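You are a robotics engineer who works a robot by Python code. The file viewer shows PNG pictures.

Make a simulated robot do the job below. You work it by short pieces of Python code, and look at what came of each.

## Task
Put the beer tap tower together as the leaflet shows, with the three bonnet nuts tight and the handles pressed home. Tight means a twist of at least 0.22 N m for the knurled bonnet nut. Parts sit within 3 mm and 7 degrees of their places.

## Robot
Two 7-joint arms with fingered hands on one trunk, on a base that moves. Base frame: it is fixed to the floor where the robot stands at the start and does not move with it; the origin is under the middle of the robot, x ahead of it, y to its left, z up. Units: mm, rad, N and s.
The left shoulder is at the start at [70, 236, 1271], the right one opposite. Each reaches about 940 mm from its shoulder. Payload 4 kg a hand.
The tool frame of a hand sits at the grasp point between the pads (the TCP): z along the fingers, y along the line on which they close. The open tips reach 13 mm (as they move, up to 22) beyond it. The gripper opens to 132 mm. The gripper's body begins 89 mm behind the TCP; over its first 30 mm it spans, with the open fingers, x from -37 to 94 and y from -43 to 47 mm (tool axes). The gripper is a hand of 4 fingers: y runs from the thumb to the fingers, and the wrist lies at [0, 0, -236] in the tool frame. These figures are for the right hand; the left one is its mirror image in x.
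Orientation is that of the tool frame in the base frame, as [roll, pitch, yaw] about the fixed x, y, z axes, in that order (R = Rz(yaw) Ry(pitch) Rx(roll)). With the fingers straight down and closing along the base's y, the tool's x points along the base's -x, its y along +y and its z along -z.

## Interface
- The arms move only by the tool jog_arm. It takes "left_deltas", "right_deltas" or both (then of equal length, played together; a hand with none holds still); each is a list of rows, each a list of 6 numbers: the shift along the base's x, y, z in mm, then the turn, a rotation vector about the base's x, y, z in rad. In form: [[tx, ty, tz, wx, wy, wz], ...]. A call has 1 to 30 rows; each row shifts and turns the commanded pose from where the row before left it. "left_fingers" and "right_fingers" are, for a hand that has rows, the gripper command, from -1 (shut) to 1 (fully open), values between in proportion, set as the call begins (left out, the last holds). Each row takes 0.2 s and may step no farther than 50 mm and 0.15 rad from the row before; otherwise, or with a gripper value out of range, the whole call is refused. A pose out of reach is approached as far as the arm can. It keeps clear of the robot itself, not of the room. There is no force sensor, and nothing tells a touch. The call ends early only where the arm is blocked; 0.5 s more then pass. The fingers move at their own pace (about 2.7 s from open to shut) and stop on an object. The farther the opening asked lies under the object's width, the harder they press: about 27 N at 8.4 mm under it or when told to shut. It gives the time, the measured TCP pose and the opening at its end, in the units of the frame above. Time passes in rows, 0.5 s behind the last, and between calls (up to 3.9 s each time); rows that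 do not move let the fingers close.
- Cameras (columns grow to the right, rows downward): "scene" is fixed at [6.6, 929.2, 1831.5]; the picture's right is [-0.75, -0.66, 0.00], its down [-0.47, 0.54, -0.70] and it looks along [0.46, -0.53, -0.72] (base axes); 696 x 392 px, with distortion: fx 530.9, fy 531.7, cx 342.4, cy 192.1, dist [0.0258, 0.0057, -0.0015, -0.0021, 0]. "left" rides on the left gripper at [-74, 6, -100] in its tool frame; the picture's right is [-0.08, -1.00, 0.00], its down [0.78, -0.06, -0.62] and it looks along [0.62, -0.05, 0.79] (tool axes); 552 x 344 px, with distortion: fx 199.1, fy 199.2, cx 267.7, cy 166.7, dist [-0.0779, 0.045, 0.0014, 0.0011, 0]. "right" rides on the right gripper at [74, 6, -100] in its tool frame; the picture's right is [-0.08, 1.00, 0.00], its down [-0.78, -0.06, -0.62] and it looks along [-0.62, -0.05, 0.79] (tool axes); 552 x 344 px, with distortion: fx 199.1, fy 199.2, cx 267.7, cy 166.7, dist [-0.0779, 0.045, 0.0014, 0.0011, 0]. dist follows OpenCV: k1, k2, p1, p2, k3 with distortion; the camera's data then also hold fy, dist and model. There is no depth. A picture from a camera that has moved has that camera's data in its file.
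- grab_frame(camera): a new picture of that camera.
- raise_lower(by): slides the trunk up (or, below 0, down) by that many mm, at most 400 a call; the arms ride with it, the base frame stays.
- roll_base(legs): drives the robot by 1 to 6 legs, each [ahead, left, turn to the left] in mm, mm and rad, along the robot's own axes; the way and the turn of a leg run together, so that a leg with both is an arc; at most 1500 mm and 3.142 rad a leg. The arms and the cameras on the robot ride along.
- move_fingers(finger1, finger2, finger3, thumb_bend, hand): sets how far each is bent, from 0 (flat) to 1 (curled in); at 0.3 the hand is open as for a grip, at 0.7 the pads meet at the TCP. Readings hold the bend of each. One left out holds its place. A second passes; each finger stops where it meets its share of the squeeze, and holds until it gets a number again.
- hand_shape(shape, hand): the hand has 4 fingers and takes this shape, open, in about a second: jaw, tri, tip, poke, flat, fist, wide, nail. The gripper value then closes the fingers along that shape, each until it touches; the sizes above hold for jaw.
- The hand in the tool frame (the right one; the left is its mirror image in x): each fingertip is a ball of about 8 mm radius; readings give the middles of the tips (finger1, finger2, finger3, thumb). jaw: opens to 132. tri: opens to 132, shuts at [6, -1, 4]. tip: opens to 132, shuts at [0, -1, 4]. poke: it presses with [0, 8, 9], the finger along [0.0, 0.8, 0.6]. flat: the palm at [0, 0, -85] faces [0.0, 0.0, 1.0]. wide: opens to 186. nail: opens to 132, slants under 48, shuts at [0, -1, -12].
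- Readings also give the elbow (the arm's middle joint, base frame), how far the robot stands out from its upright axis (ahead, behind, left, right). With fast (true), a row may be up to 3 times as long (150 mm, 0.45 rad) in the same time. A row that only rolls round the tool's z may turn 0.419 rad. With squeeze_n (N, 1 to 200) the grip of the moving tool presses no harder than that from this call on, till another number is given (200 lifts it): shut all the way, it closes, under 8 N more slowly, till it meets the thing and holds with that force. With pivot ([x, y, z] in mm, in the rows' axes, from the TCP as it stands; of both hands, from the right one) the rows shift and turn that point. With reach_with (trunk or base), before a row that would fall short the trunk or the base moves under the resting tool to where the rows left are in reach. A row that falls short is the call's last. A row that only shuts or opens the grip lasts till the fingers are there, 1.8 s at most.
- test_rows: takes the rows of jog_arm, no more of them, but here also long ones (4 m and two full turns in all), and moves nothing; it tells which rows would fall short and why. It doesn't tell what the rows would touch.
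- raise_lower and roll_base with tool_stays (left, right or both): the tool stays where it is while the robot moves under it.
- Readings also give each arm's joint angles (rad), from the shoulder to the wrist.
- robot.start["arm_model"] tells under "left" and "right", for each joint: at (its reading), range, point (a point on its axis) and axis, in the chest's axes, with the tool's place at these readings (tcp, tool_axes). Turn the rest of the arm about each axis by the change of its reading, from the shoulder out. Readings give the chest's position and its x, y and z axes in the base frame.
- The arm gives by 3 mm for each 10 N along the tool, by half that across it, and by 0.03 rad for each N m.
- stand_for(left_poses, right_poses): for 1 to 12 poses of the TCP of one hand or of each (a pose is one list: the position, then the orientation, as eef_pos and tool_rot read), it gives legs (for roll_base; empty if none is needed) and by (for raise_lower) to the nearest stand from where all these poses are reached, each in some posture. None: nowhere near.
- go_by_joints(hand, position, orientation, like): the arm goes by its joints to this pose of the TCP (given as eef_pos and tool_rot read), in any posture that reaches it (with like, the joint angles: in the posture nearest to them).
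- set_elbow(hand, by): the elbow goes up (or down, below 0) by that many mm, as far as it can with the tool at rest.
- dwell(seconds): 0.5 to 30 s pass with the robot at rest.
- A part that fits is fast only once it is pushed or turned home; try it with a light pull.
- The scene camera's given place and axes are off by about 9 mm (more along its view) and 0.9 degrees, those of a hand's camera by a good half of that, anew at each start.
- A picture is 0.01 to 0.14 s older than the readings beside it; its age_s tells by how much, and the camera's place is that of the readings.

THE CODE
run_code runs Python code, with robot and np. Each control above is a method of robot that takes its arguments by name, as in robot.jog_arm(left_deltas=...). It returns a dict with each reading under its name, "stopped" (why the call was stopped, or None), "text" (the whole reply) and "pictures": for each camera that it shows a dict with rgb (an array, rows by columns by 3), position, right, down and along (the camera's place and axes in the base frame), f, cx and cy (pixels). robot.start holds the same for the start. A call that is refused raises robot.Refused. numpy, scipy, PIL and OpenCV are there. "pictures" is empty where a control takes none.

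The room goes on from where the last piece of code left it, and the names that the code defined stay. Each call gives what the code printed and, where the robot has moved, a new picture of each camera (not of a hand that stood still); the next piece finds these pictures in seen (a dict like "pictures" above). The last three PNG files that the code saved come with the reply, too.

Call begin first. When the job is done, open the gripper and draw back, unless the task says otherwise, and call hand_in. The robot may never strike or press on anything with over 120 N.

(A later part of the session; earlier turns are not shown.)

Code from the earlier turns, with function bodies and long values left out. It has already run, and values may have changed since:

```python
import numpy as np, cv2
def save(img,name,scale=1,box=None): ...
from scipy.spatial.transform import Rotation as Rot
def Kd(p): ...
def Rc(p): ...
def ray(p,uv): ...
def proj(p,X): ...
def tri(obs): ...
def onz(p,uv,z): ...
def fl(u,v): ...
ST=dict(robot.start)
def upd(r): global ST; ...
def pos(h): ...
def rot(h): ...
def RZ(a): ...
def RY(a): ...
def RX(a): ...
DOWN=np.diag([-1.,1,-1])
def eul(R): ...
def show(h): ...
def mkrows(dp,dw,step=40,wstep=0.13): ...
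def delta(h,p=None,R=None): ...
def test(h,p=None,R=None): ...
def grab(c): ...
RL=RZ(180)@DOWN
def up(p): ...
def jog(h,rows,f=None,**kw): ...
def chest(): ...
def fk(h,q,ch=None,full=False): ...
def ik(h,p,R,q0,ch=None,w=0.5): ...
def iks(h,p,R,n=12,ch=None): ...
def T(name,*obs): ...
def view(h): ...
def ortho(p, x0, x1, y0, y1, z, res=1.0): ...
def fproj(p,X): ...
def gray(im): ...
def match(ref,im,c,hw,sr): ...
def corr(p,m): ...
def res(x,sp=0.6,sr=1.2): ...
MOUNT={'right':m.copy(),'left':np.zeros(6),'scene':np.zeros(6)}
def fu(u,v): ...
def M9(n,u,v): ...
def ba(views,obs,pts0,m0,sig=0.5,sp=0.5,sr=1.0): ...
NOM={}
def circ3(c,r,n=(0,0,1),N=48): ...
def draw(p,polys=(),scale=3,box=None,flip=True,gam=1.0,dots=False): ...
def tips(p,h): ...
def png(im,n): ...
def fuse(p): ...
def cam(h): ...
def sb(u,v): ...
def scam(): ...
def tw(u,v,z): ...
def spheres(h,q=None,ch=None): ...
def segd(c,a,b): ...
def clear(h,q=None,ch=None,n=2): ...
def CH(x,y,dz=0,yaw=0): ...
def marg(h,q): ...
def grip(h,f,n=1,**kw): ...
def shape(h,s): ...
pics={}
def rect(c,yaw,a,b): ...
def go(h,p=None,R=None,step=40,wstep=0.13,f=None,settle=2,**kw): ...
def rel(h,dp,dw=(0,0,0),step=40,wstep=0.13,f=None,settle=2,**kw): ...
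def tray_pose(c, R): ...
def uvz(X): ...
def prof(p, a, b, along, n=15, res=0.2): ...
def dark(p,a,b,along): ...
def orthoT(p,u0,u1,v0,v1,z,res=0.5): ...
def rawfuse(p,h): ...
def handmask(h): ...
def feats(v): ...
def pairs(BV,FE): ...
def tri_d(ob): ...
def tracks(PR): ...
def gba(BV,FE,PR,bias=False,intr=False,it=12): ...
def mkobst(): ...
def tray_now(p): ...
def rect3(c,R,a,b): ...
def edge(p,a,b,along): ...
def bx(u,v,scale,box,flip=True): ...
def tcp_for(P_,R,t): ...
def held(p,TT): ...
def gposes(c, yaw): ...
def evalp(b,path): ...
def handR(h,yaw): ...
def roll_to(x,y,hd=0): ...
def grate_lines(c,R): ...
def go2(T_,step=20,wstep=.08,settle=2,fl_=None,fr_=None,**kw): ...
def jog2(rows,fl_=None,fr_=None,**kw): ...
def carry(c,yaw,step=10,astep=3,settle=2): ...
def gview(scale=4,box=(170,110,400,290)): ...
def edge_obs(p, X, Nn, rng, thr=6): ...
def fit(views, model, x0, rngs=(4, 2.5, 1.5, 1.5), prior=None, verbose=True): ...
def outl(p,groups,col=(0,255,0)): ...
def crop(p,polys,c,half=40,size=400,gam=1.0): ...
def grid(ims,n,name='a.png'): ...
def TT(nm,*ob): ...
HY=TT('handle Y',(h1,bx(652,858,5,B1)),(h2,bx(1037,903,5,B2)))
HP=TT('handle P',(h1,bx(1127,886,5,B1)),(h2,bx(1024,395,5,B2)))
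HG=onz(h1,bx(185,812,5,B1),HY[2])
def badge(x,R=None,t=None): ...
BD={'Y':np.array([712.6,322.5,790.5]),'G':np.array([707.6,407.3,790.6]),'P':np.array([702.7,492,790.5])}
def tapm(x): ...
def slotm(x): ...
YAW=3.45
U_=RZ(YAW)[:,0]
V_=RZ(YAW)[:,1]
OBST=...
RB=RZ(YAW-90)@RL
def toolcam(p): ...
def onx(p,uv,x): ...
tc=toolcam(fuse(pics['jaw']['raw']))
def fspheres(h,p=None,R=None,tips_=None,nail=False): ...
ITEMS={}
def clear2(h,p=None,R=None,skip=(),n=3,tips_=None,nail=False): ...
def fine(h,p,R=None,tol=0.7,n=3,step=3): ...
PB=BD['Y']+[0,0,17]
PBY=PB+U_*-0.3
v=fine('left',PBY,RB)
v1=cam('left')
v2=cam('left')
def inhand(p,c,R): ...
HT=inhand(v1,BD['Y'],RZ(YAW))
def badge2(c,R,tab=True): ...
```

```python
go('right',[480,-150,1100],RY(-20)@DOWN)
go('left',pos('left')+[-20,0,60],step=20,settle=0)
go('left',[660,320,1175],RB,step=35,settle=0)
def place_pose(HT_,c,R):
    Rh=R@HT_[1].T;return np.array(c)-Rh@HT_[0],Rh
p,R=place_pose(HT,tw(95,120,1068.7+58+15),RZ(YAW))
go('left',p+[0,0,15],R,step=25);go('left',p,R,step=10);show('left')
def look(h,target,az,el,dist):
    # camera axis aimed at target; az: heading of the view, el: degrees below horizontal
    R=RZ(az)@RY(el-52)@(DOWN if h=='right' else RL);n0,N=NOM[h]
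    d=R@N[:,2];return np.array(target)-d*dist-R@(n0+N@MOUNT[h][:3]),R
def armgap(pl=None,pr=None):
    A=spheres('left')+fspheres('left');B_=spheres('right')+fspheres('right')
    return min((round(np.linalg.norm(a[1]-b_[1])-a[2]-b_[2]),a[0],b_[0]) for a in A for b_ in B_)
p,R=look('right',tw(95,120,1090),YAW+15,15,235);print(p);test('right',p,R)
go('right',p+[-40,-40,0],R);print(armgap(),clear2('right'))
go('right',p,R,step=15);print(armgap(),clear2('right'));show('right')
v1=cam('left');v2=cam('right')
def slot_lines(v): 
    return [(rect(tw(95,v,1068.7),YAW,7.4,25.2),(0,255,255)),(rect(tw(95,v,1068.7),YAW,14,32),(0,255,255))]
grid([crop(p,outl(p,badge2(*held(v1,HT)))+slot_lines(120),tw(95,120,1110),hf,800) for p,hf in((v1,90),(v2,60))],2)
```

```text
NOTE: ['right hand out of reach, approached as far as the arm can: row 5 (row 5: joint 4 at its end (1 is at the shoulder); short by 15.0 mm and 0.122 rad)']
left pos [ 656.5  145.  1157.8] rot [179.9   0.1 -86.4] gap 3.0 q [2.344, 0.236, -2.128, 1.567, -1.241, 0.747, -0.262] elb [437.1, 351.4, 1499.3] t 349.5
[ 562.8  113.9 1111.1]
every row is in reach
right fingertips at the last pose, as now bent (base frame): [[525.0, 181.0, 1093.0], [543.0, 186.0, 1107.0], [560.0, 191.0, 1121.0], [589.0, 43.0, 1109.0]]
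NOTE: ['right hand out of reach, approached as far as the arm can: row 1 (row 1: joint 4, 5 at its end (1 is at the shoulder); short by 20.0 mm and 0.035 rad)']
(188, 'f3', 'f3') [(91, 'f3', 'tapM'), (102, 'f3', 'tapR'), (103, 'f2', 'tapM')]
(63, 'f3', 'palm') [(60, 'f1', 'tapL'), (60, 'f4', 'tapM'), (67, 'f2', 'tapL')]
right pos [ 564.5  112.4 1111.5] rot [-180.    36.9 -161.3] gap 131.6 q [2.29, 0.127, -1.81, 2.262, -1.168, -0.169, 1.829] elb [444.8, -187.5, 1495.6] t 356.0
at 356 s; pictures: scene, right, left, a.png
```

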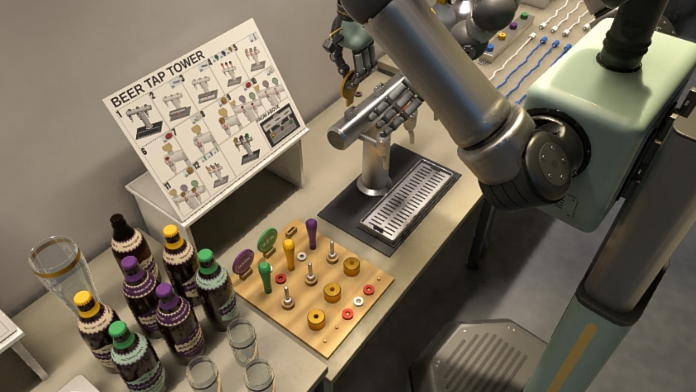

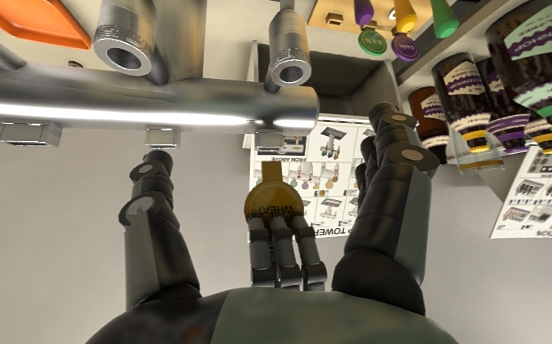

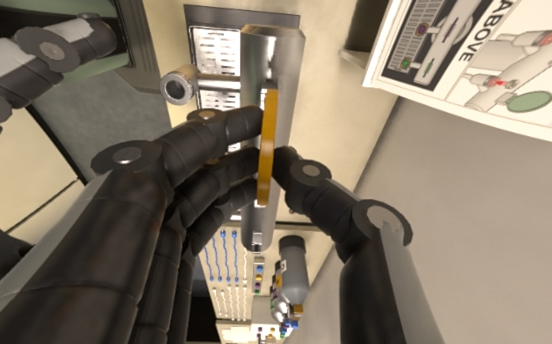

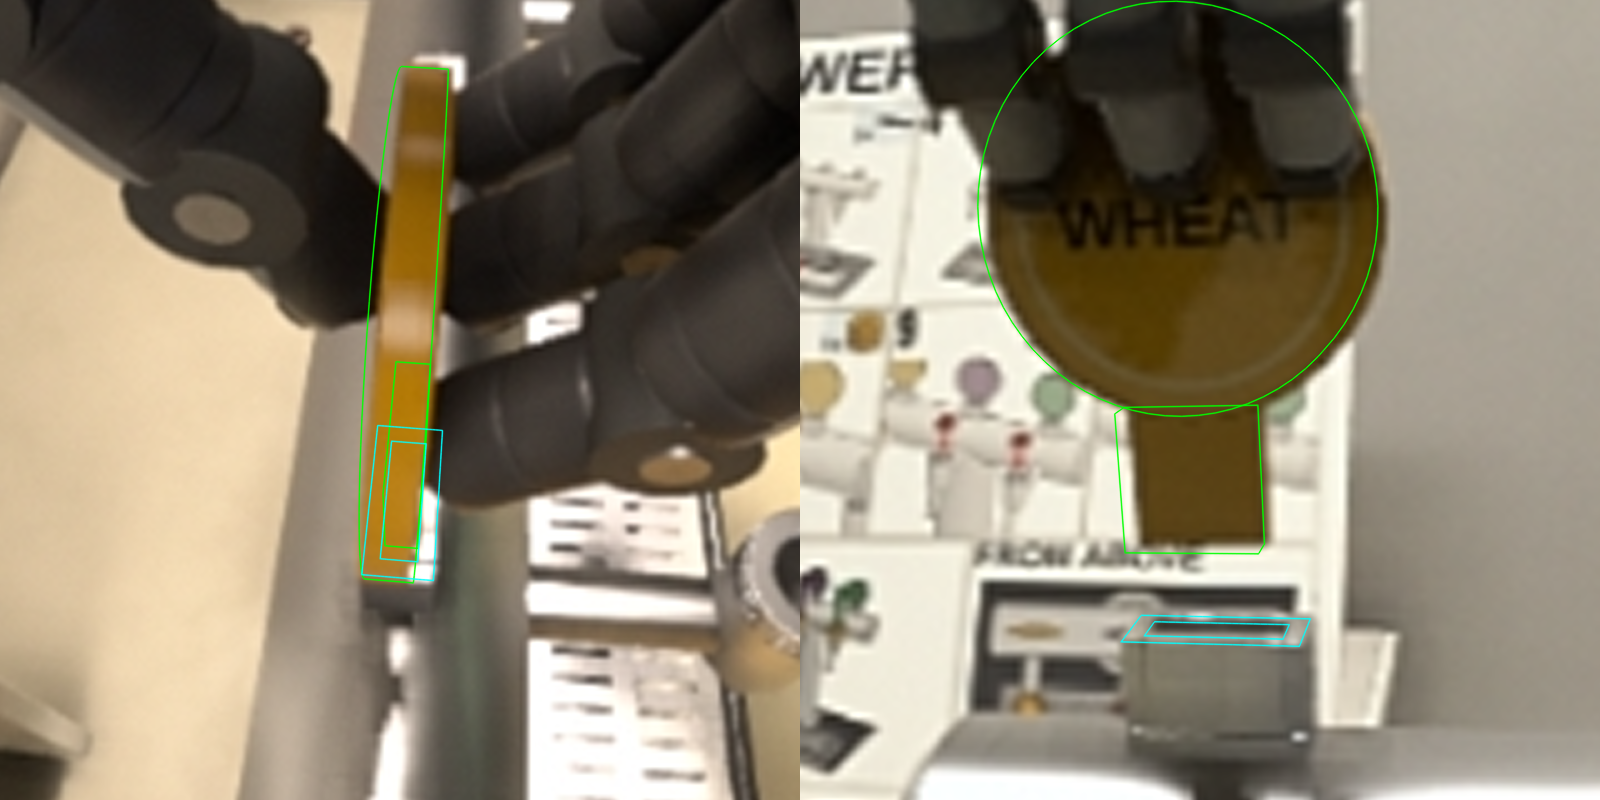

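```python
TABW,TABL,TABT=22,57,4.
def badge3(c,R,w=None,L=None):
    w=TABW if w is None else w;L=TABL if L is None else L
    X=np.vstack([circ3(c+R[:,0]*s_*3,33.6,R[:,0],72)[:-1] for s_ in(1,-1)])
    def m1(p,X_):
        loc=(X_-c)@R;edge=abs((p['position']-c)@R[:,0])<30
        return np.ones(len(X_),bool) if edge else (loc[:,2]<12)&(loc[:,2]>-30)
    def m2(p,X_): return np.full(len(X_),abs((p['position']-c)@R[:,0])>30)
    zs=np.linspace(-35,-L+2,12)
    G=[('hull',X,m1)]
    G+=[('line',np.array([c+R@[-TABT/2,w/2,z] for z in zs]),m2),('line',np.array([c+R@[0,-w/2,z] for z in zs]),m2),('line',np.array([c+R@[0,y,-L] for y in np.linspace(-w/2+2,w/2-2,8)]),m2)]
    return G
def fit_badge(vs,c0,R0,free=False):
    def md(x): return badge3(c0+x[:3],Rot.from_rotvec(np.radians(x[3:6])).as_matrix()@R0,*(x[6:8] if free else()))
    x=fit(vs,md,[0]*6+([TABW,TABL] if free else []),rngs=(4,2.5,1.5,1.5),prior=[3,3,3,3,3,3]+([3,3] if free else []))
    c,R=c0+x[:3],Rot.from_rotvec(np.radians(x[3:6])).as_matrix()@R0
    print('tab tip',uvz(c-R[:,2]*TABL),'rot',np.degrees(eul(RZ(-YAW)@R)));return c,R,x
c,R,x=fit_badge([v1,v2],*held(v1,HT),free=True)
grid([crop(p,outl(p,badge3(c,R,*x[6:8]))+slot_lines(120),tw(95,120,1110),hf,700) for p,hf in((v1,90),(v2,60))],2)
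```

```text
fit [-0.71, -1.57, -0.98, -0.7, -0.29, -0.9, 23.52, 56.46] n 141 med 0.14
tab tip [  93.8  120.9 1084.3] rot [-1.  -0.1 -0.9]
at 356 s; pictures: a.png
```

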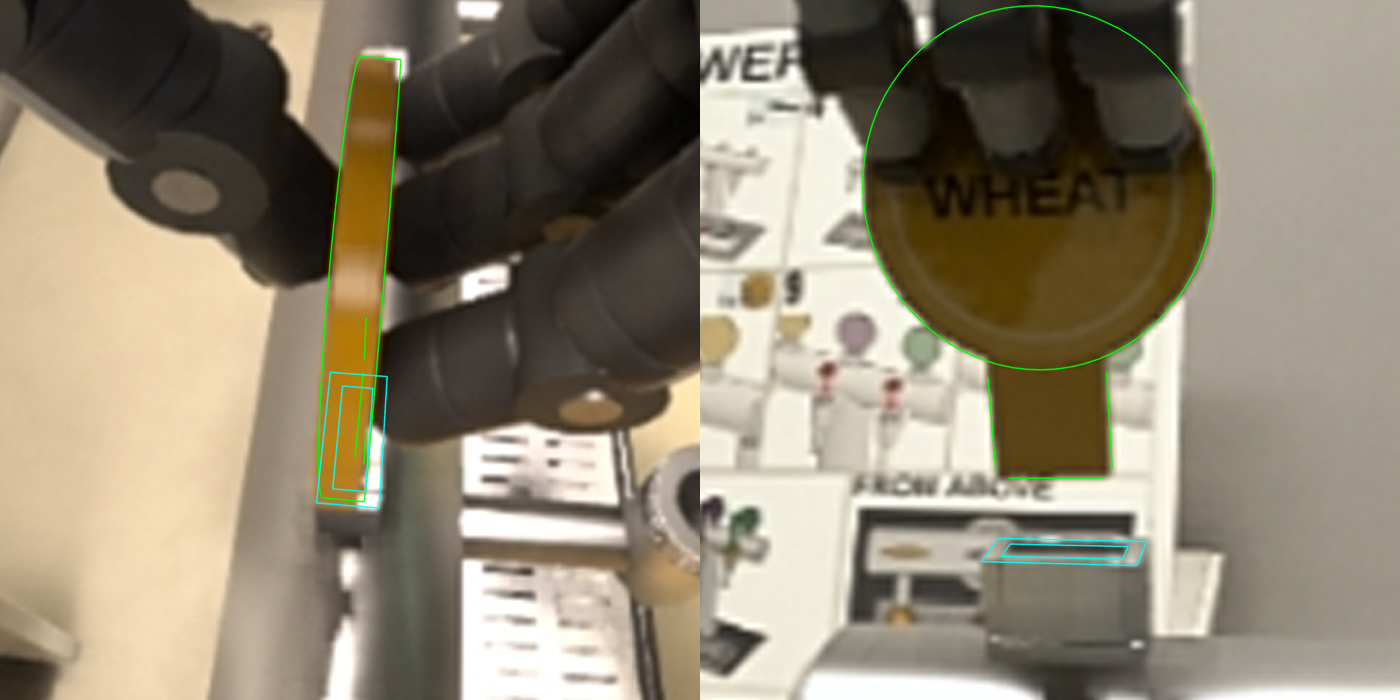

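```python
TABW,TABL=22.5,56.5
def move_obj(h,v,c,R,c2,R2,step=3,**kw):
    dR=R2@R.T;p2=np.array(c2)+dR@(v['tp']-c)
    return rel(h,p2-v['tp'],Rot.from_matrix(dR).as_rotvec(),step=step,**kw)
def badge_step(vv,ztip,c,R,v1,step=3):
    global HT
    HT=inhand(v1,c,R)
    move_obj('left',v1,c,R,tw(95,vv-.3,ztip+TABL),RZ(YAW),step=step)
    v1=cam('left');v2=cam('right')
    c,R,x=fit_badge([v1,v2],*held(v1,HT))
    grid([crop(p,outl(p,badge3(c,R))+slot_lines(vv),tw(95,vv,z),hf,600) for p,hf,z in((v1,50,1075),(v2,35,1078))],2)
    return c,R,v1
c,R,v1=badge_step(120,1072,c,R,v1)
```

```text
fit [-0.08, 0.37, 1.25, -0.12, -0.15, -0.13] n 141 med 0.22
tab tip [  95.2  118.3 1073. ] rot [ 0.3 -0.2 -0.2]
at 358 s; pictures: scene, left, a.png
```

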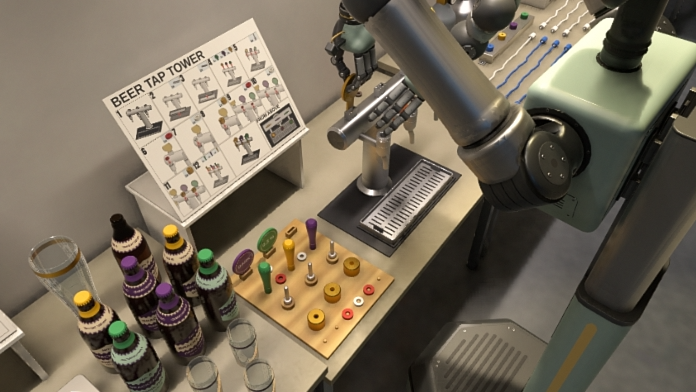

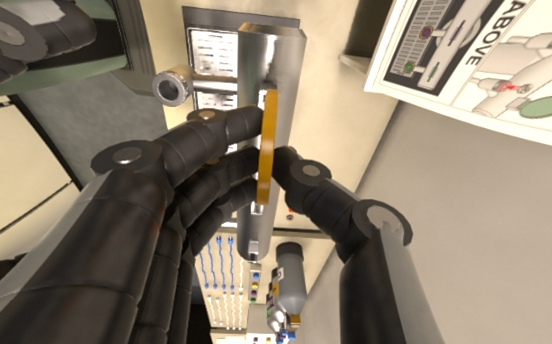

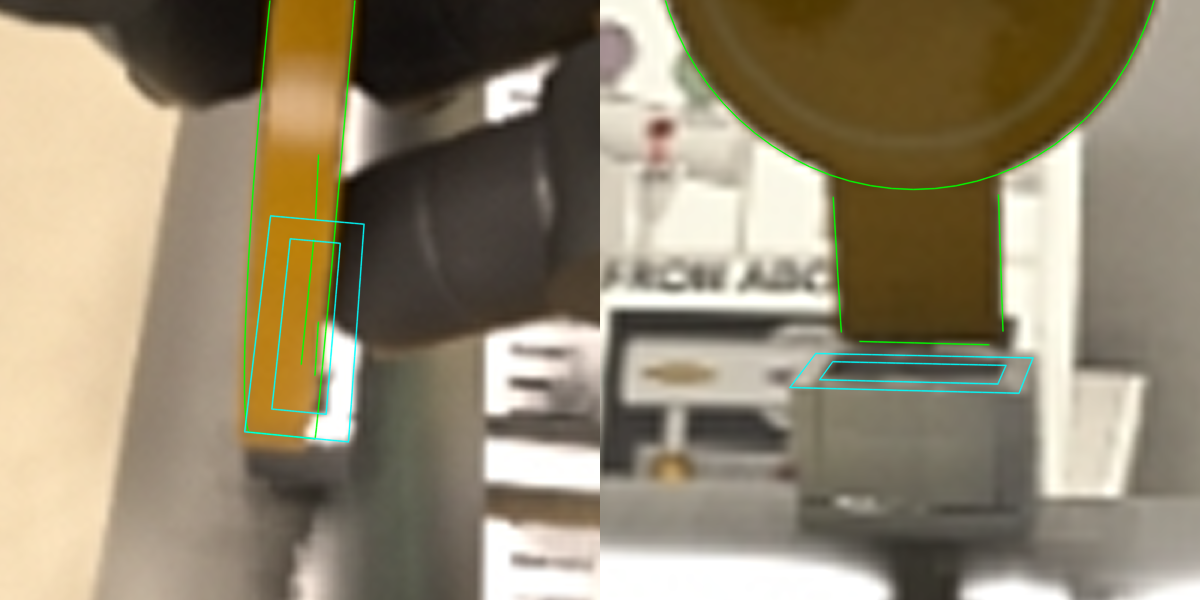

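```python
rel('left',V_*1.3+[0,0,-1],step=1)
v1=cam('left');v2=cam('right');c,R,x=fit_badge([v1,v2],*held(v1,HT))
rel('left',[0,0,-8],step=1)
v1=cam('left');v2=cam('right');c,R,x=fit_badge([v1,v2],*held(v1,HT));print(v1['tp'])
grid([crop(p,outl(p,badge3(c,R))+slot_lines(120),tw(95,120,z),hf,500) for p,hf,z in((v1,50,1075),(v2,35,1078))],2)
```

```text
fit [-0.09, 1.14, 0.7, 0.12, -0.09, -0.05] n 143 med 0.22
tab tip [  94.7  119.2 1072.1] rot [ 0.6 -0.1 -0.1]
fit [0.02, 0.25, 0.86, 0.15, -0.14, -0.25] n 138 med 0.21
tab tip [  95.2  120.2 1069.4] rot [ 0.5 -0.4 -0.3]
[ 657.5  144.5 1142. ]
at 361 s; pictures: scene, left, a.png
```

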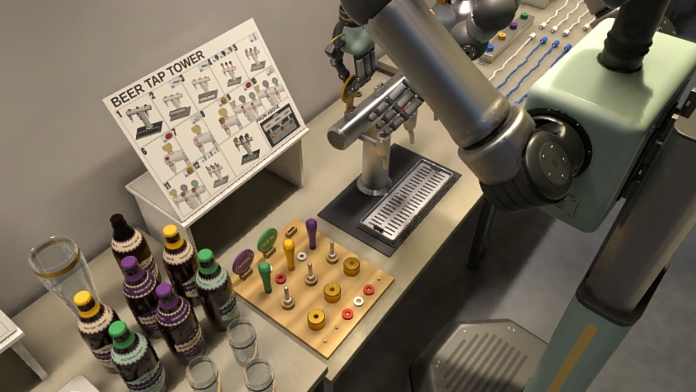

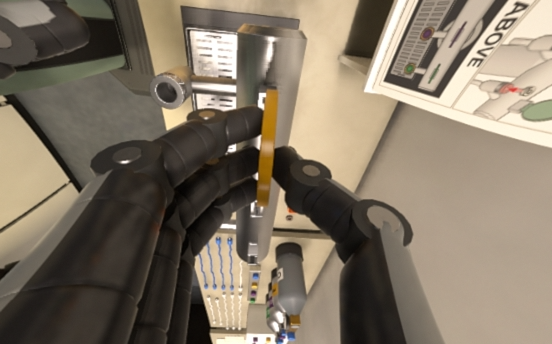

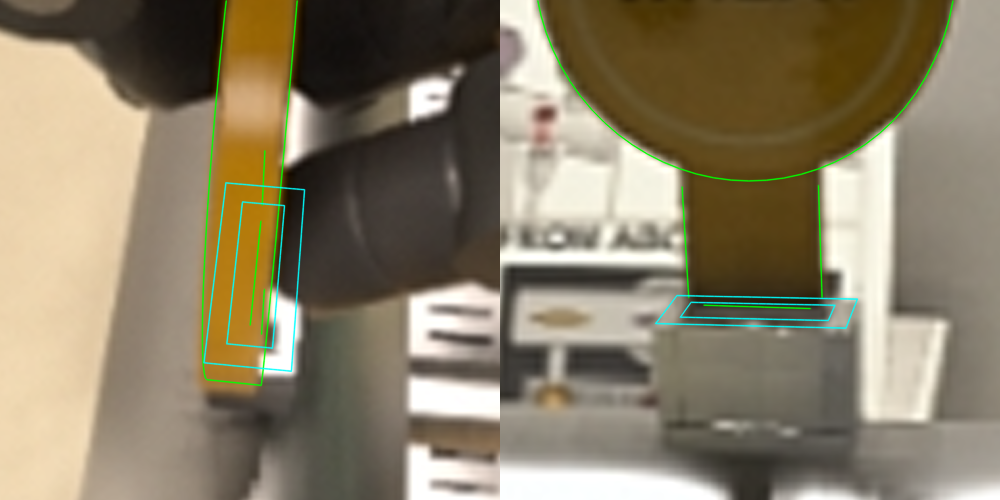

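```python
def bstate(vv,hf=(50,35)):
    global c,R,v1,v2
    v1=cam('left');v2=cam('right');c,R,x=fit_badge([v1,v2],*held(v1,HT));print('tcp',v1['tp'])
    grid([crop(p,outl(p,badge3(c,R))+slot_lines(vv),tw(95,vv,z),h_,500) for p,h_,z in((v1,hf[0],1075),(v2,hf[1],1078))],2)
    return (c-R[:,2]*TABL)[2]
rel('left',[0,0,7],step=2)
rel('left',-U_*0.9-V_*0.3,step=2);bstate(120)
rel('left',[0,0,-5],step=1);bstate(120)
```

```text
fit [0.36, 0.49, -0.64, 0.9, 0.08, 0.24] n 138 med 0.23
tab tip [  95.3  120.  1070.2] rot [ 1.4 -0.1  0.2]
tcp [ 657.8  143.1 1144.3]
fit [0.1, -0.06, 0.57, 0.47, -0.08, -0.15] n 138 med 0.22
tab tip [  95.   119.2 1069.2] rot [ 0.8 -0.3 -0.3]
tcp [ 657.4  143.5 1142.1]
at 365 s; pictures: scene, a.png
```

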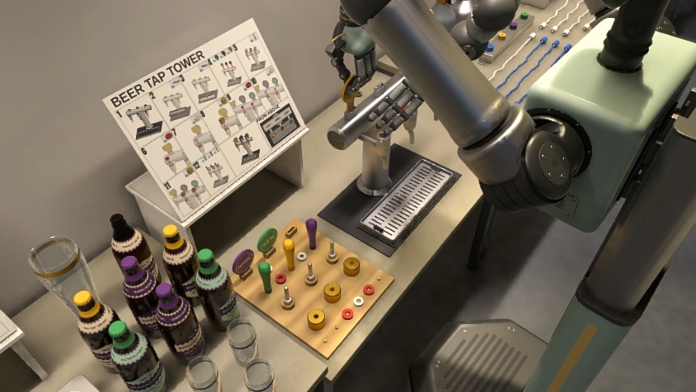

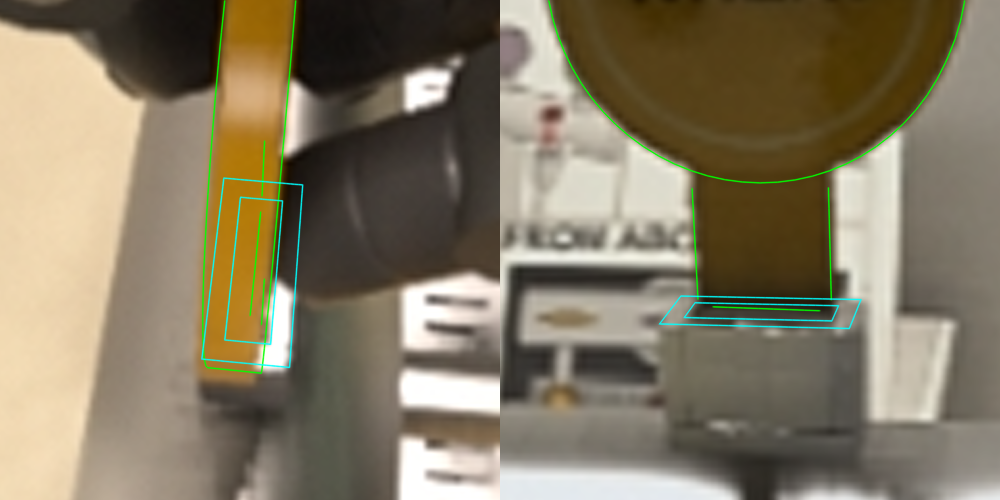

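```python
rel('left',[0,0,6],step=2)
rel('right',[-30,-70,10])
p,R_=look('right',tw(95,120,1075),YAW+88,25,200);print(p);test('right',p,R_)
go('right',p+[-20,-50,25],R_);print(armgap(),clear2('right'))
go('right',p,R_,step=15);print(armgap(),clear2('right'));show('right')
v1=cam('left');v3=cam('right')
c,R=held(v1,HT)
png(crop(v3,outl(v3,badge2(c,R))[:1]+slot_lines(120),tw(95,120,1100),60,900),'a.png')
```

```text
[ 659.9   80.  1098.4]
every row is in reach
right fingertips at the last pose, as now bent (base frame): [[585.0, 62.0, 1083.0], [585.0, 82.0, 1093.0], [585.0, 103.0, 1104.0], [735.0, 85.0, 1095.0]]
(66, 'palm', 'palm') [(53, 'f1', 'tapM'), (58, 'f4', 'slotM'), (63, 'f2', 'tapM')]
(23, 'f3', 'f3') [(47, 'f1', 'tapM'), (59, 'f1', 'bar'), (61, 'f3', 'tapL')]
right pos [ 661.3   81.2 1099.2] rot [179.8  26.7 -88.7] gap 131.6 q [2.07, 0.417, -1.962, 1.674, -0.836, 0.552, -0.134] elb [472.7, -288.2, 1417.3] t 371.7
at 372 s; pictures: scene, right, a.png
```

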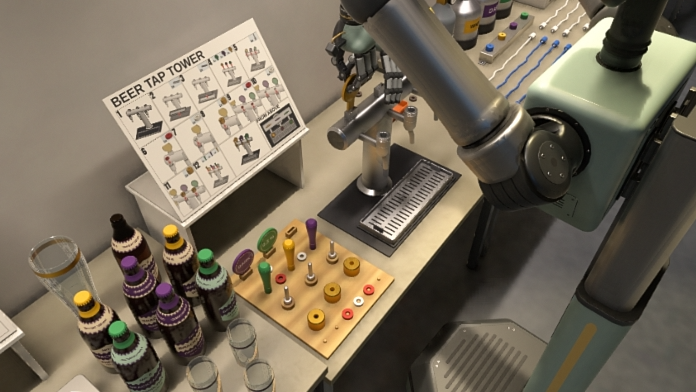

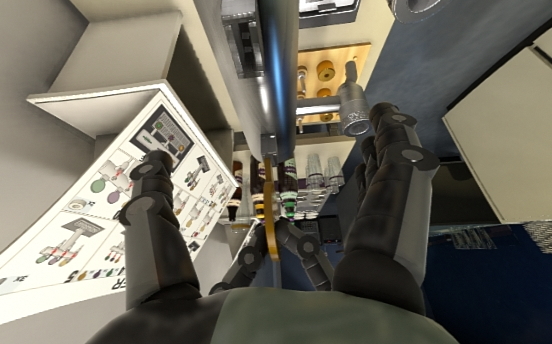

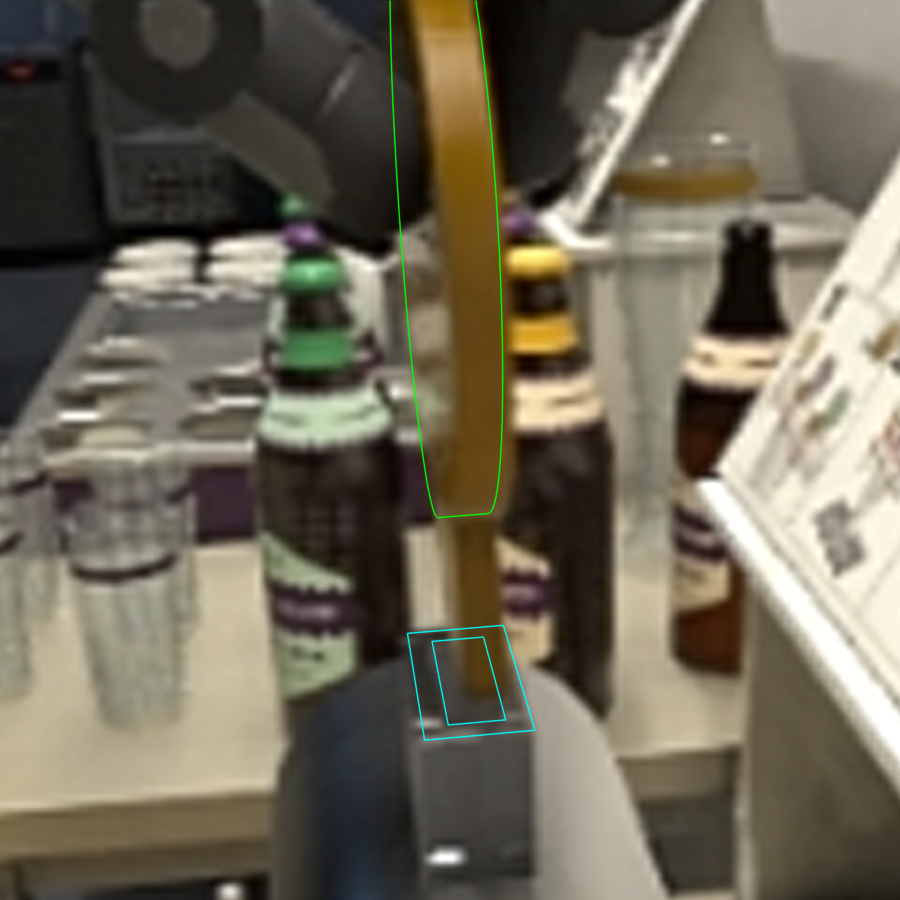

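```python
rel('left',-U_*1.3,step=2)
va=cam('right');print(uvz(cam('left')['tp']))
rel('left',[0,0,-7],step=1)
vb=cam('right');print(uvz(cam('left')['tp']))
grid([crop(p,[],tw(95,120,1080),30,500,gam=.7) for p in(va,vb)],2)
```

```text
[  91.5  118.9 1144.8]
[  92.7  119.2 1138.3]
at 374 s; pictures: scene, left, a.png
```

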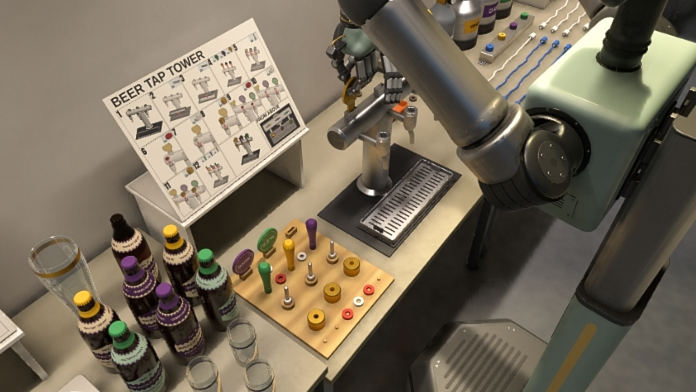

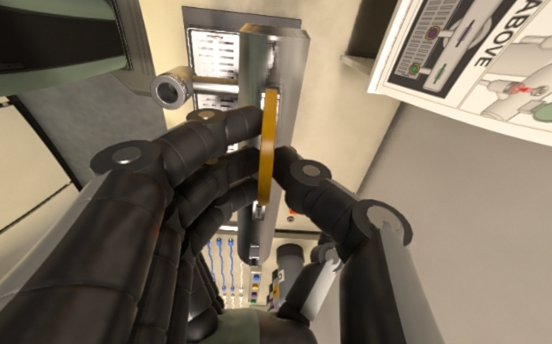

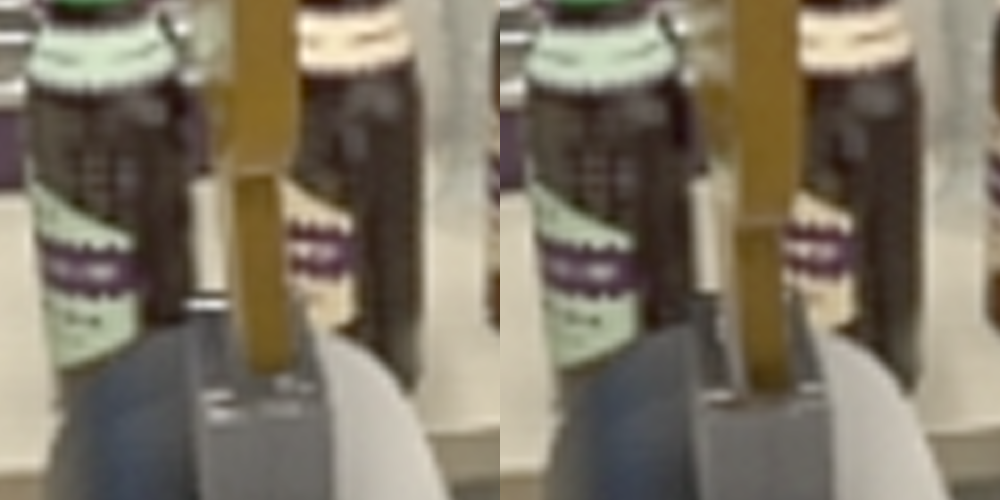

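```python
def descend(h,total,stp=4,lag=2.5,step=1.5,verbose=True):
    z0=pos(h)[2];out=[];d=0
    while d<total-1e-6:
        s_=min(stp,total-d);rel(h,[0,0,-s_],step=step,settle=1);d+=s_;l=pos(h)[2]-(z0-d);out.append((round(pos(h)[2],1),round(l,1)))
        if l>lag or ST['stopped']: break
    if verbose: print('descend',[(float(a),float(b_)) for a,b_ in out])
    return out[-1]
descend('left',24,lag=3.5)
vb=cam('right')
png(crop(vb,[],tw(95,120,1080),40,500,gam=.7),'a.png')
```

```text
descend [(1134.9, -0.2), (1130.5, -0.6), (1126.3, -0.8), (1125.6, 2.5), (1123.9, 4.8)]
at 379 s; pictures: scene, left, a.png
```

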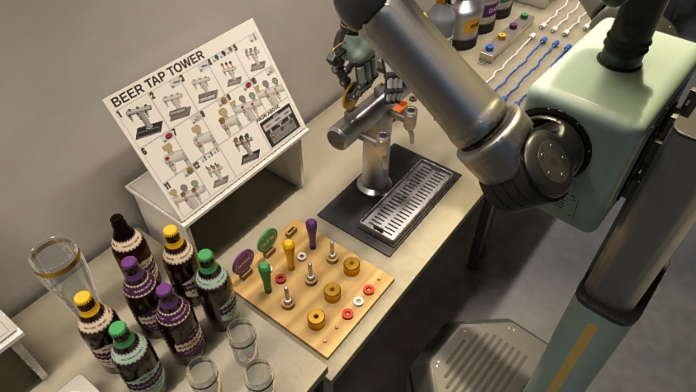

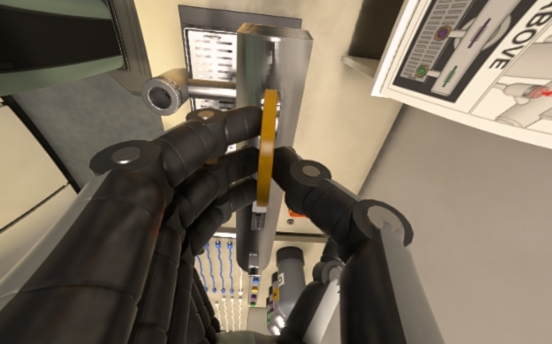

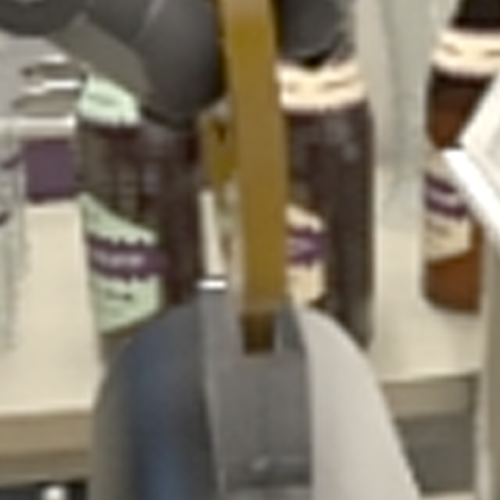

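```python
rel('left',[0,0,4],step=2);grip('left',-0.65,3)
rel('left',[0,0,45],step=12)
rel('right',-V_*130+[0,0,15],step=25)
p,R_=look('right',tw(95,-120,1075),YAW+88,25,260);go('right',p,R_)
go('left',[650,330,1150],RB,settle=0)
RBP=RZ(YAW)@RX(-9)@RZ(-90)@RL
print(RBP[:,2])
```

```text
[ 0.  -0.2 -1. ]
at 388 s; pictures: scene, right, left
```

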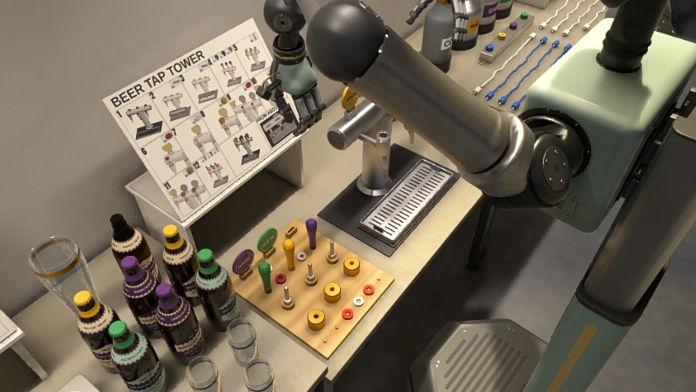

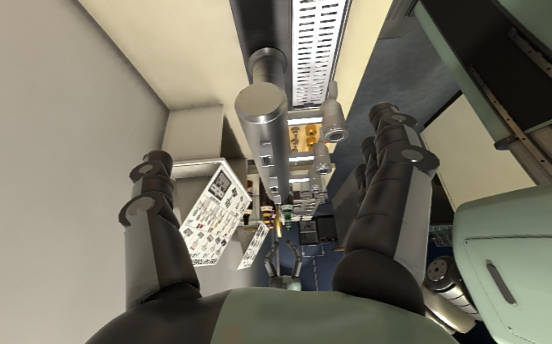

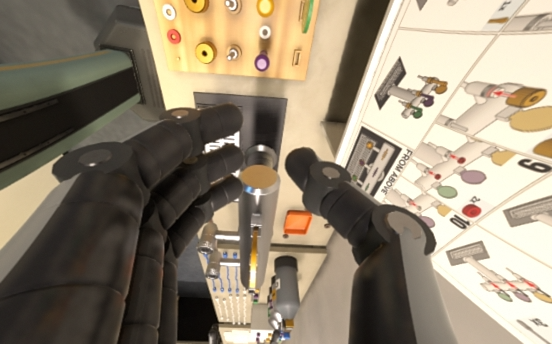

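```python
ITEMS['bY']=[(tw(95,120+a,1109-b_),tw(95,120+a,1109+b_),5) for a,b_ in((-28,12),(-20,22),(-10,28),(0,29),(10,28),(20,22),(28,12))]
RBP=RZ(YAW)@RX(9)@RZ(-90)@RL
PB=BD['P']+[0,0,16]-V_*2-U_*.3
for d in([0,0,0],[0,0,40],[-15,-20,80]): print(clear2('left',PB+d,RBP,skip=['bP']))
go('left',[670,420,930],RBP)
go('left',PB+[-10,-15,70],RBP,step=25);go('left',PB+[0,0,36],RBP,step=15);v=cam('left');print(clear('left'),clear2('left',skip=['bP']))
png(crop(v,outl(v,badge(np.r_[BD['P'],YAW,0,33.6,6])),BD['P'],90,500),'a.png')
```

```text
[(15, 'f2', 'hG'), (18, 'f1', 'hG'), (24, 'f3', 'bG')]
[(21, 'palm', 'shelf'), (26, 'f4', 'shelf'), (31, 'f2', 'hG')]
[(23, 'f4', 'shelf'), (46, 'palm', 'shelf'), (52, 'f1', 'hG')]
[(19, 'palm', 'shelf'), (40, 'cam', 'bottle')] [(19, 'palm', 'shelf'), (27, 'f4', 'shelf'), (31, 'f2', 'hG')]
at 393 s; pictures: scene, left, a.png
```

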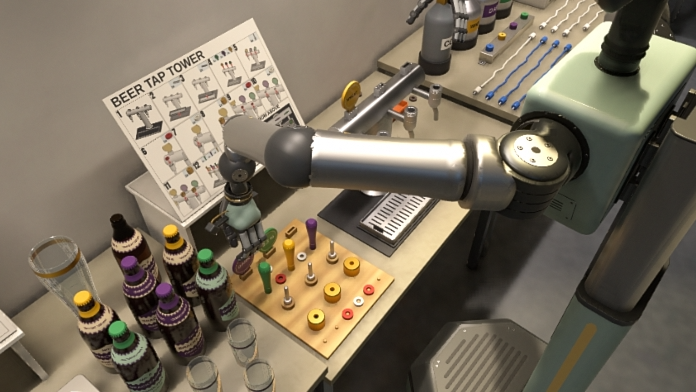

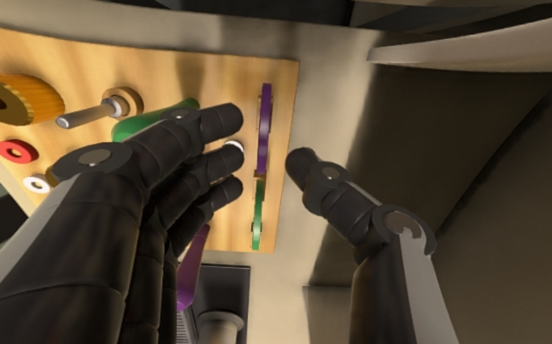

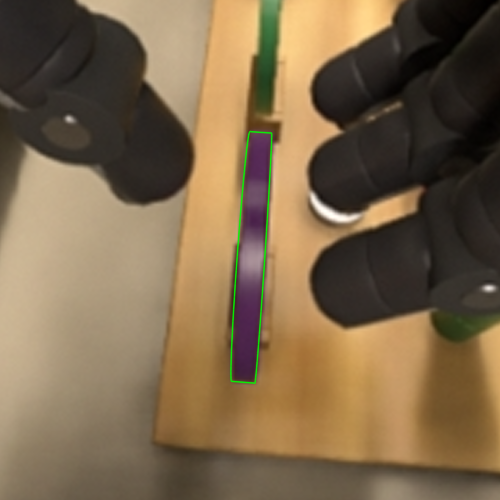

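```python
def pick_badge(nm,PB,Rg):
    global HT
    go('left',PB,Rg,step=10);fine('left',PB,Rg)
    grip('left',-1,3,squeeze_n=15);show('left')
    v1=cam('left');HT=inhand(v1,BD[nm],RZ(YAW))
    rel('left',[0,0,32],step=4);show('left')
    go('left',pos('left')+[-20,-10,60],step=20,settle=0)
    go('left',[660,330,1215],step=35,settle=0)
def obs_goto(target,az,el,dist,back=40):
    p,R_=look('right',target,az,el,dist);d=RZ(az)[:,0]
    go('right',p-d*back+[0,0,10],R_,settle=0);go('right',p,R_,step=15);print('obs',armgap(),clear2('right',n=1))
    return cam('right')
def badge4(c,R):
    X=np.vstack([circ3(c+R[:,0]*s_*3,33.6,R[:,0],72)[:-1] for s_ in(1,-1)])
    edge=lambda p:abs((p['position']-c)@R[:,0])<40
    def m1(p,X_):
        loc=(X_-c)@R
        return np.ones(len(X_),bool) if p['h']=='left' else (loc[:,2]<(0 if edge(p) else 12))&(loc[:,2]>-30)
    mf=lambda p,X_:np.full(len(X_),not edge(p));ms=lambda p,X_:np.full(len(X_),edge(p) and p['h']=='right')
    zs=np.linspace(-36,-TABL+2,14);w=TABW
    L_=lambda a,b_:np.array([c+R@[a,b_,z] for z in zs])
    return [('hull',X,m1),('line',L_(-2,w/2),mf),('line',L_(0,-w/2),mf),('line',np.array([c+R@[0,y,-TABL] for y in np.linspace(-w/2+2,w/2-2,8)]),mf),('line',L_(-2,-w/2),ms),('line',L_(2,-w/2),ms)]
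def fit_badge(vs,c0,R0):
    md=lambda x:badge4(c0+x[:3],Rot.from_rotvec(np.radians(x[3:6])).as_matrix()@R0)
    x=fit(vs,md,[0]*6,rngs=(3,2,1.5,1.5),prior=[3]*6)
    c,R=c0+x[:3],Rot.from_rotvec(np.radians(x[3:6])).as_matrix()@R0
    print('tab tip',uvz(c-R[:,2]*TABL),'rot',np.degrees(eul(RZ(-YAW)@R)));return c,R
def over_slot(vv):
    global c,R,v1,v2,v3
    p,R=place_pose(HT,tw(95,vv,1068.7+TABL+12),RZ(YAW))
    go('left',np.r_[p[:2],1215],R,step=30,settle=0);go('left',p,R,step=12);show('left')
    v2=obs_goto(tw(95,vv,1090),YAW+20,15,240)
    rel('right',[-30,-70,10],settle=0)
    v3=obs_goto(tw(95,vv,1075),YAW+88,25,215)
    v1=cam('left');c,R=fit_badge([v1,v2,v3],*held(v1,HT))
    grid([crop(p,outl(p,badge4(c,R))+slot_lines(vv),tw(95,vv,1100),hf,550,gam=.8) for p,hf in((v1,80),(v2,50),(v3,50))],3)
pick_badge('P',PB,RBP)
go('right',[560,-230,1110],RZ(30)@RY(-25)@DOWN)
over_slot(0)
```

```text
left pos [702.7 488.8 805.7] rot [179.9   9.  -86.5] gap 3.2 q [1.587, 0.702, -2.185, 1.182, -1.094, 0.098, -0.977] elb [462.1, 502.7, 1255.6] t 396.7
left pos [702.2 489.  839.9] rot [179.9   9.  -86.5] gap 3.1 q [1.655, 0.731, -2.171, 1.239, -1.157, 0.099, -0.974] elb [454.1, 507.0, 1273.6] t 398.8
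NOTE: ["left hand out of reach, approached as far as the arm can: row 10 (row 10: the arm would meet the robot's body; short by 9.0 mm and 0.0 rad)"]
left pos [ 665.    23.6 1153.1] rot [179.5   8.8 -86.4] gap 3.1 q [2.337, -0.276, -2.283, 1.155, -1.255, 1.012, -0.269] elb [429.7, 178.7, 1484.1] t 412.0
NOTE: ['right hand out of reach, approached as far as the arm can: row 2 (row 2: joint 4 at its end (1 is at the shoulder); short by 4.0 mm and 0.0 rad)']
NOTE: ['right hand out of reach, approached as far as the arm can: row 2 (row 2: joint 4, 5 at its end (1 is at the shoulder); short by 16.0 mm and 0.017 rad)']
obs (106, 'f3', 'f3') [(79, 'f2', 'tapR')]
NOTE: ['right hand out of reach, approached as far as the arm can: row 1 (row 1: joint 4, 5 at its end (1 is at the shoulder); short by 29.0 mm and 0.0 rad)']
obs (30, 'palm', 'palm') [(43, 'f1', 'tapR')]
fit [0.01, -3.26, -0.07, -1.34, -0.44, -2.54] n 169 med 0.29
tab tip [  93.9   -0.9 1080.7] rot [-1.5 -0.1 -2.6]
at 418 s; pictures: scene, right, left, a.png
```

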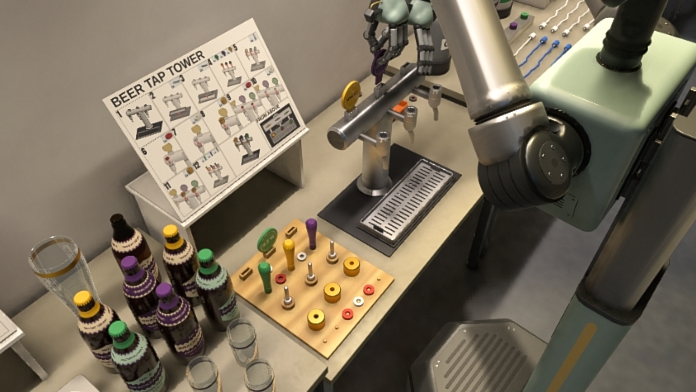

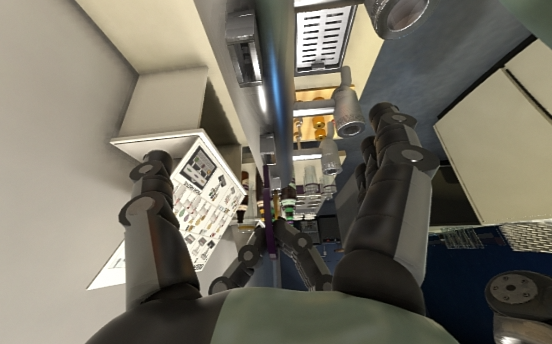

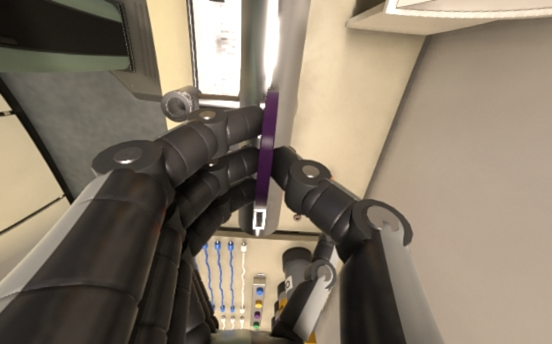

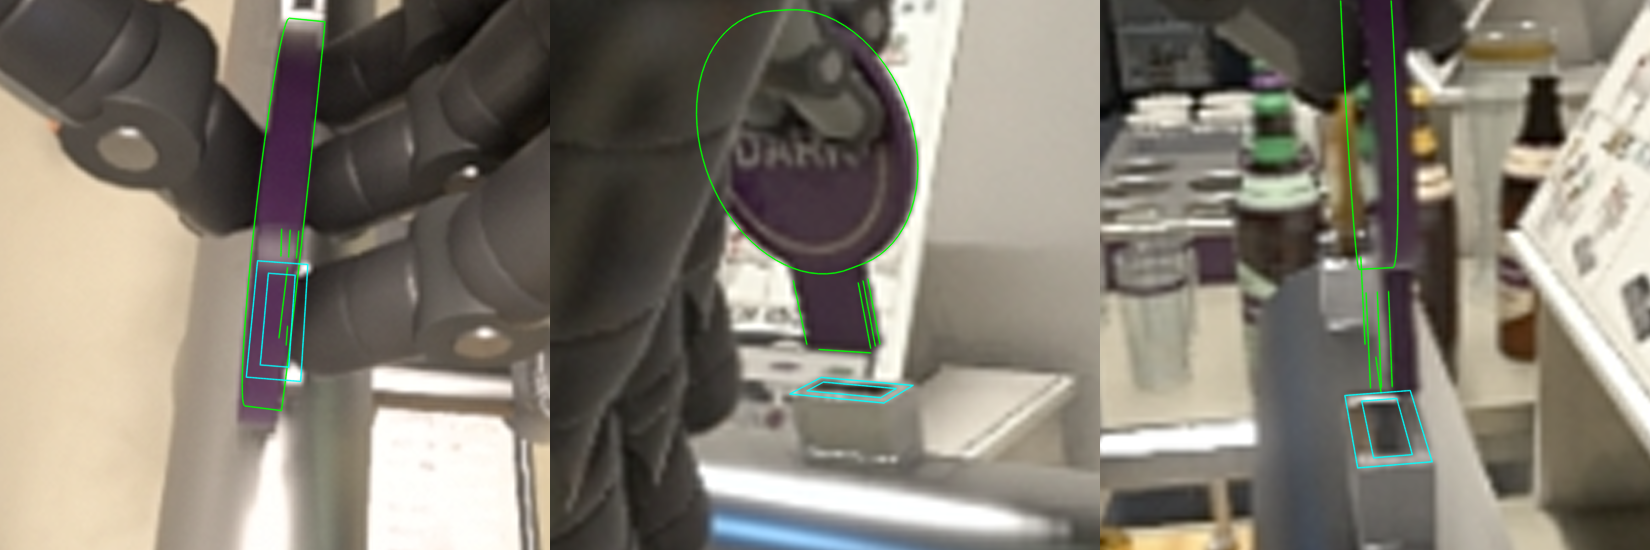

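```python
c0,R0_=held(v1,HT)
def tabguess(v3,uv,c0,R0_):
    # tilt the badge about the pinch so that the tab's near edge passes through pixel uv of the side view
    best=None
    for a in np.arange(-6,6,.1):
        R=Rot.from_rotvec(V_*np.radians(a)).as_matrix()@R0_;c=c0+[0,0,12]-R[:,2]*12
        e=abs(fproj(v3,c+R@[0,-TABW/2,-TABL])[0][0]-uv[0])
        if best is None or e<best[0]: best=(e,c,R,a)
    return best[1:3]
def cropuv(p,c,half,size,u,v):
    uv=np.array([551,343])-fproj(p,np.array(c,float))[0];return bx(u,v,size/(2*half),(int(uv[0]-half),int(uv[1]-half)))
c,R=tabguess(v3,cropuv(v3,tw(95,0,1100),50,550,1406-1100,388),c0,R0_)
c,R=fit_badge([v1,v2,v3],c,R)
grid([crop(p,outl(p,badge4(c,R))+slot_lines(0),tw(95,0,1100),hf,450,gam=.8) for p,hf in((v1,80),(v2,50),(v3,50))],3)
```

```text
fit [1.06, -0.85, -0.36, 1.1, 0.12, -0.47] n 170 med 0.23
tab tip [  99.5    3.8 1080.5] rot [ 0.9 -3.7 -0.6]
at 418 s; pictures: a.png
```

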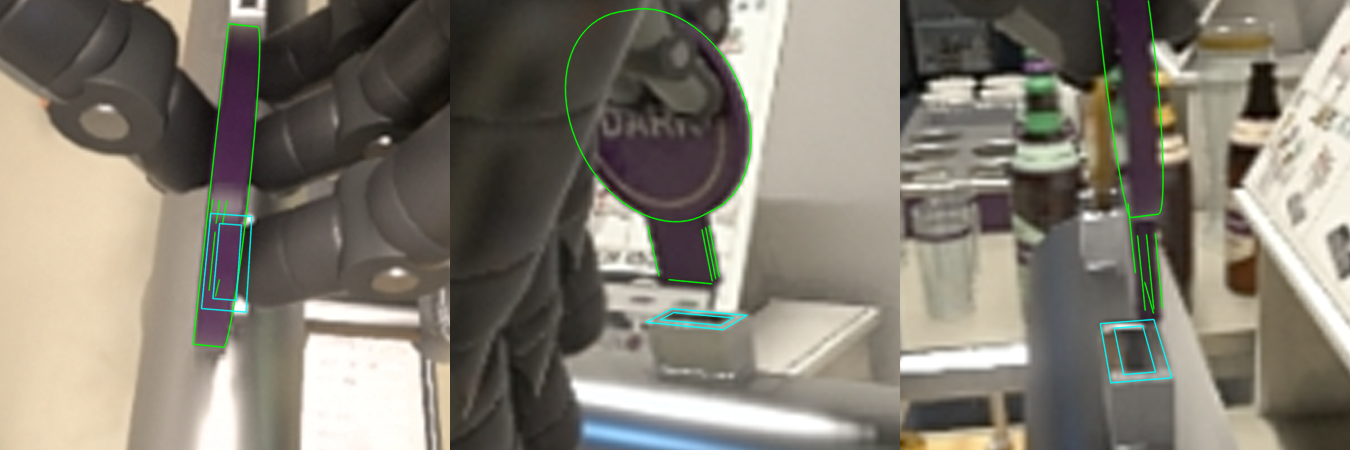

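```python
def badge_step(vv,ztip,du=0):
    global HT,c,R,v1,v3
    HT=inhand(v1,c,R)
    move_obj('left',v1,c,R,tw(95+du,vv-.2,ztip+TABL),RZ(YAW),step=3)
    v1=cam('left');v3=cam('right')
    c,R=fit_badge([v1,v3],*held(v1,HT));print('held',uvz(held(v1,HT)[0]-held(v1,HT)[1][:,2]*TABL))
    grid([crop(v3,pl,tw(95,vv,1080),30,500,gam=.7) for pl in([],outl(v3,badge4(c,R))+slot_lines(vv))],2)
badge_step(0,1072.5)
```

```text
fit [0.01, -0.64, 0.38, -3.27, 0.02, -0.21] n 117 med 0.18
tab tip [  94.3   -3.5 1073. ] rot [-2.9  0.1 -0.4]
held [  94.5    0.3 1072.5]
at 420 s; pictures: scene, left, a.png
```

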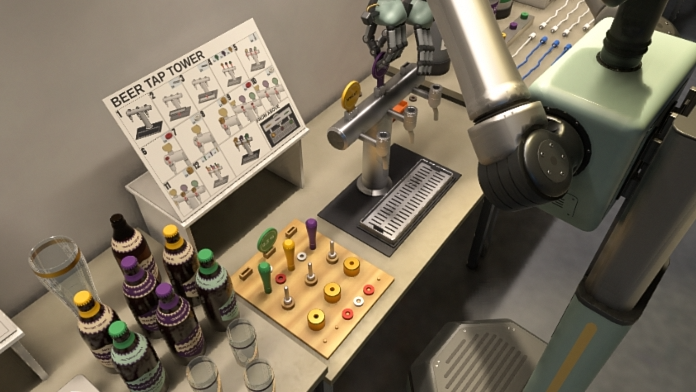

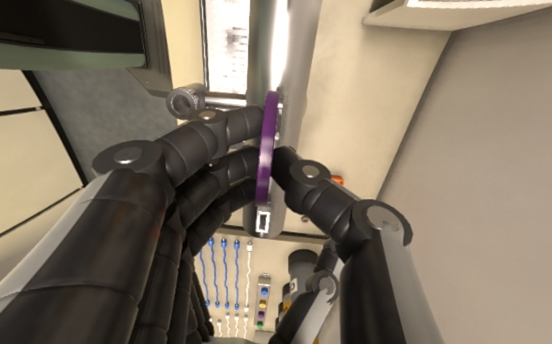

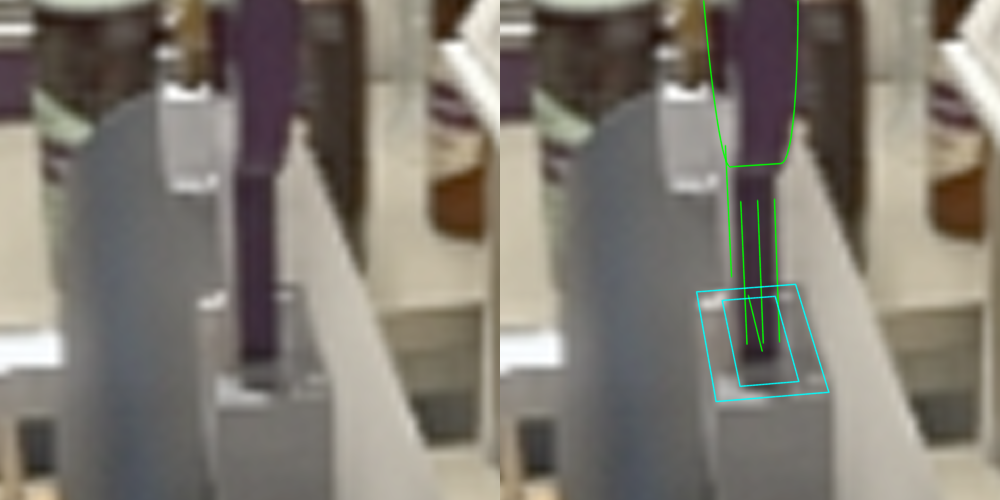

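```python
c,R=held(v1,HT)
rel('left',U_*1.1,step=2);va=cam('right')
descend('left',9,stp=3,lag=2)
vb=cam('right');v1=cam('left');c,R=held(v1,HT);print(uvz(c-R[:,2]*TABL))
grid([crop(p,[],tw(95,0,1080),30,500,gam=.7) for p in(va,vb)],2)
```

```text
descend [(1142.9, 1.0), (1140.4, 1.5), (1136.8, 0.9)]
[  97.5   -0.2 1063.9]
at 423 s; pictures: scene, left, a.png
```

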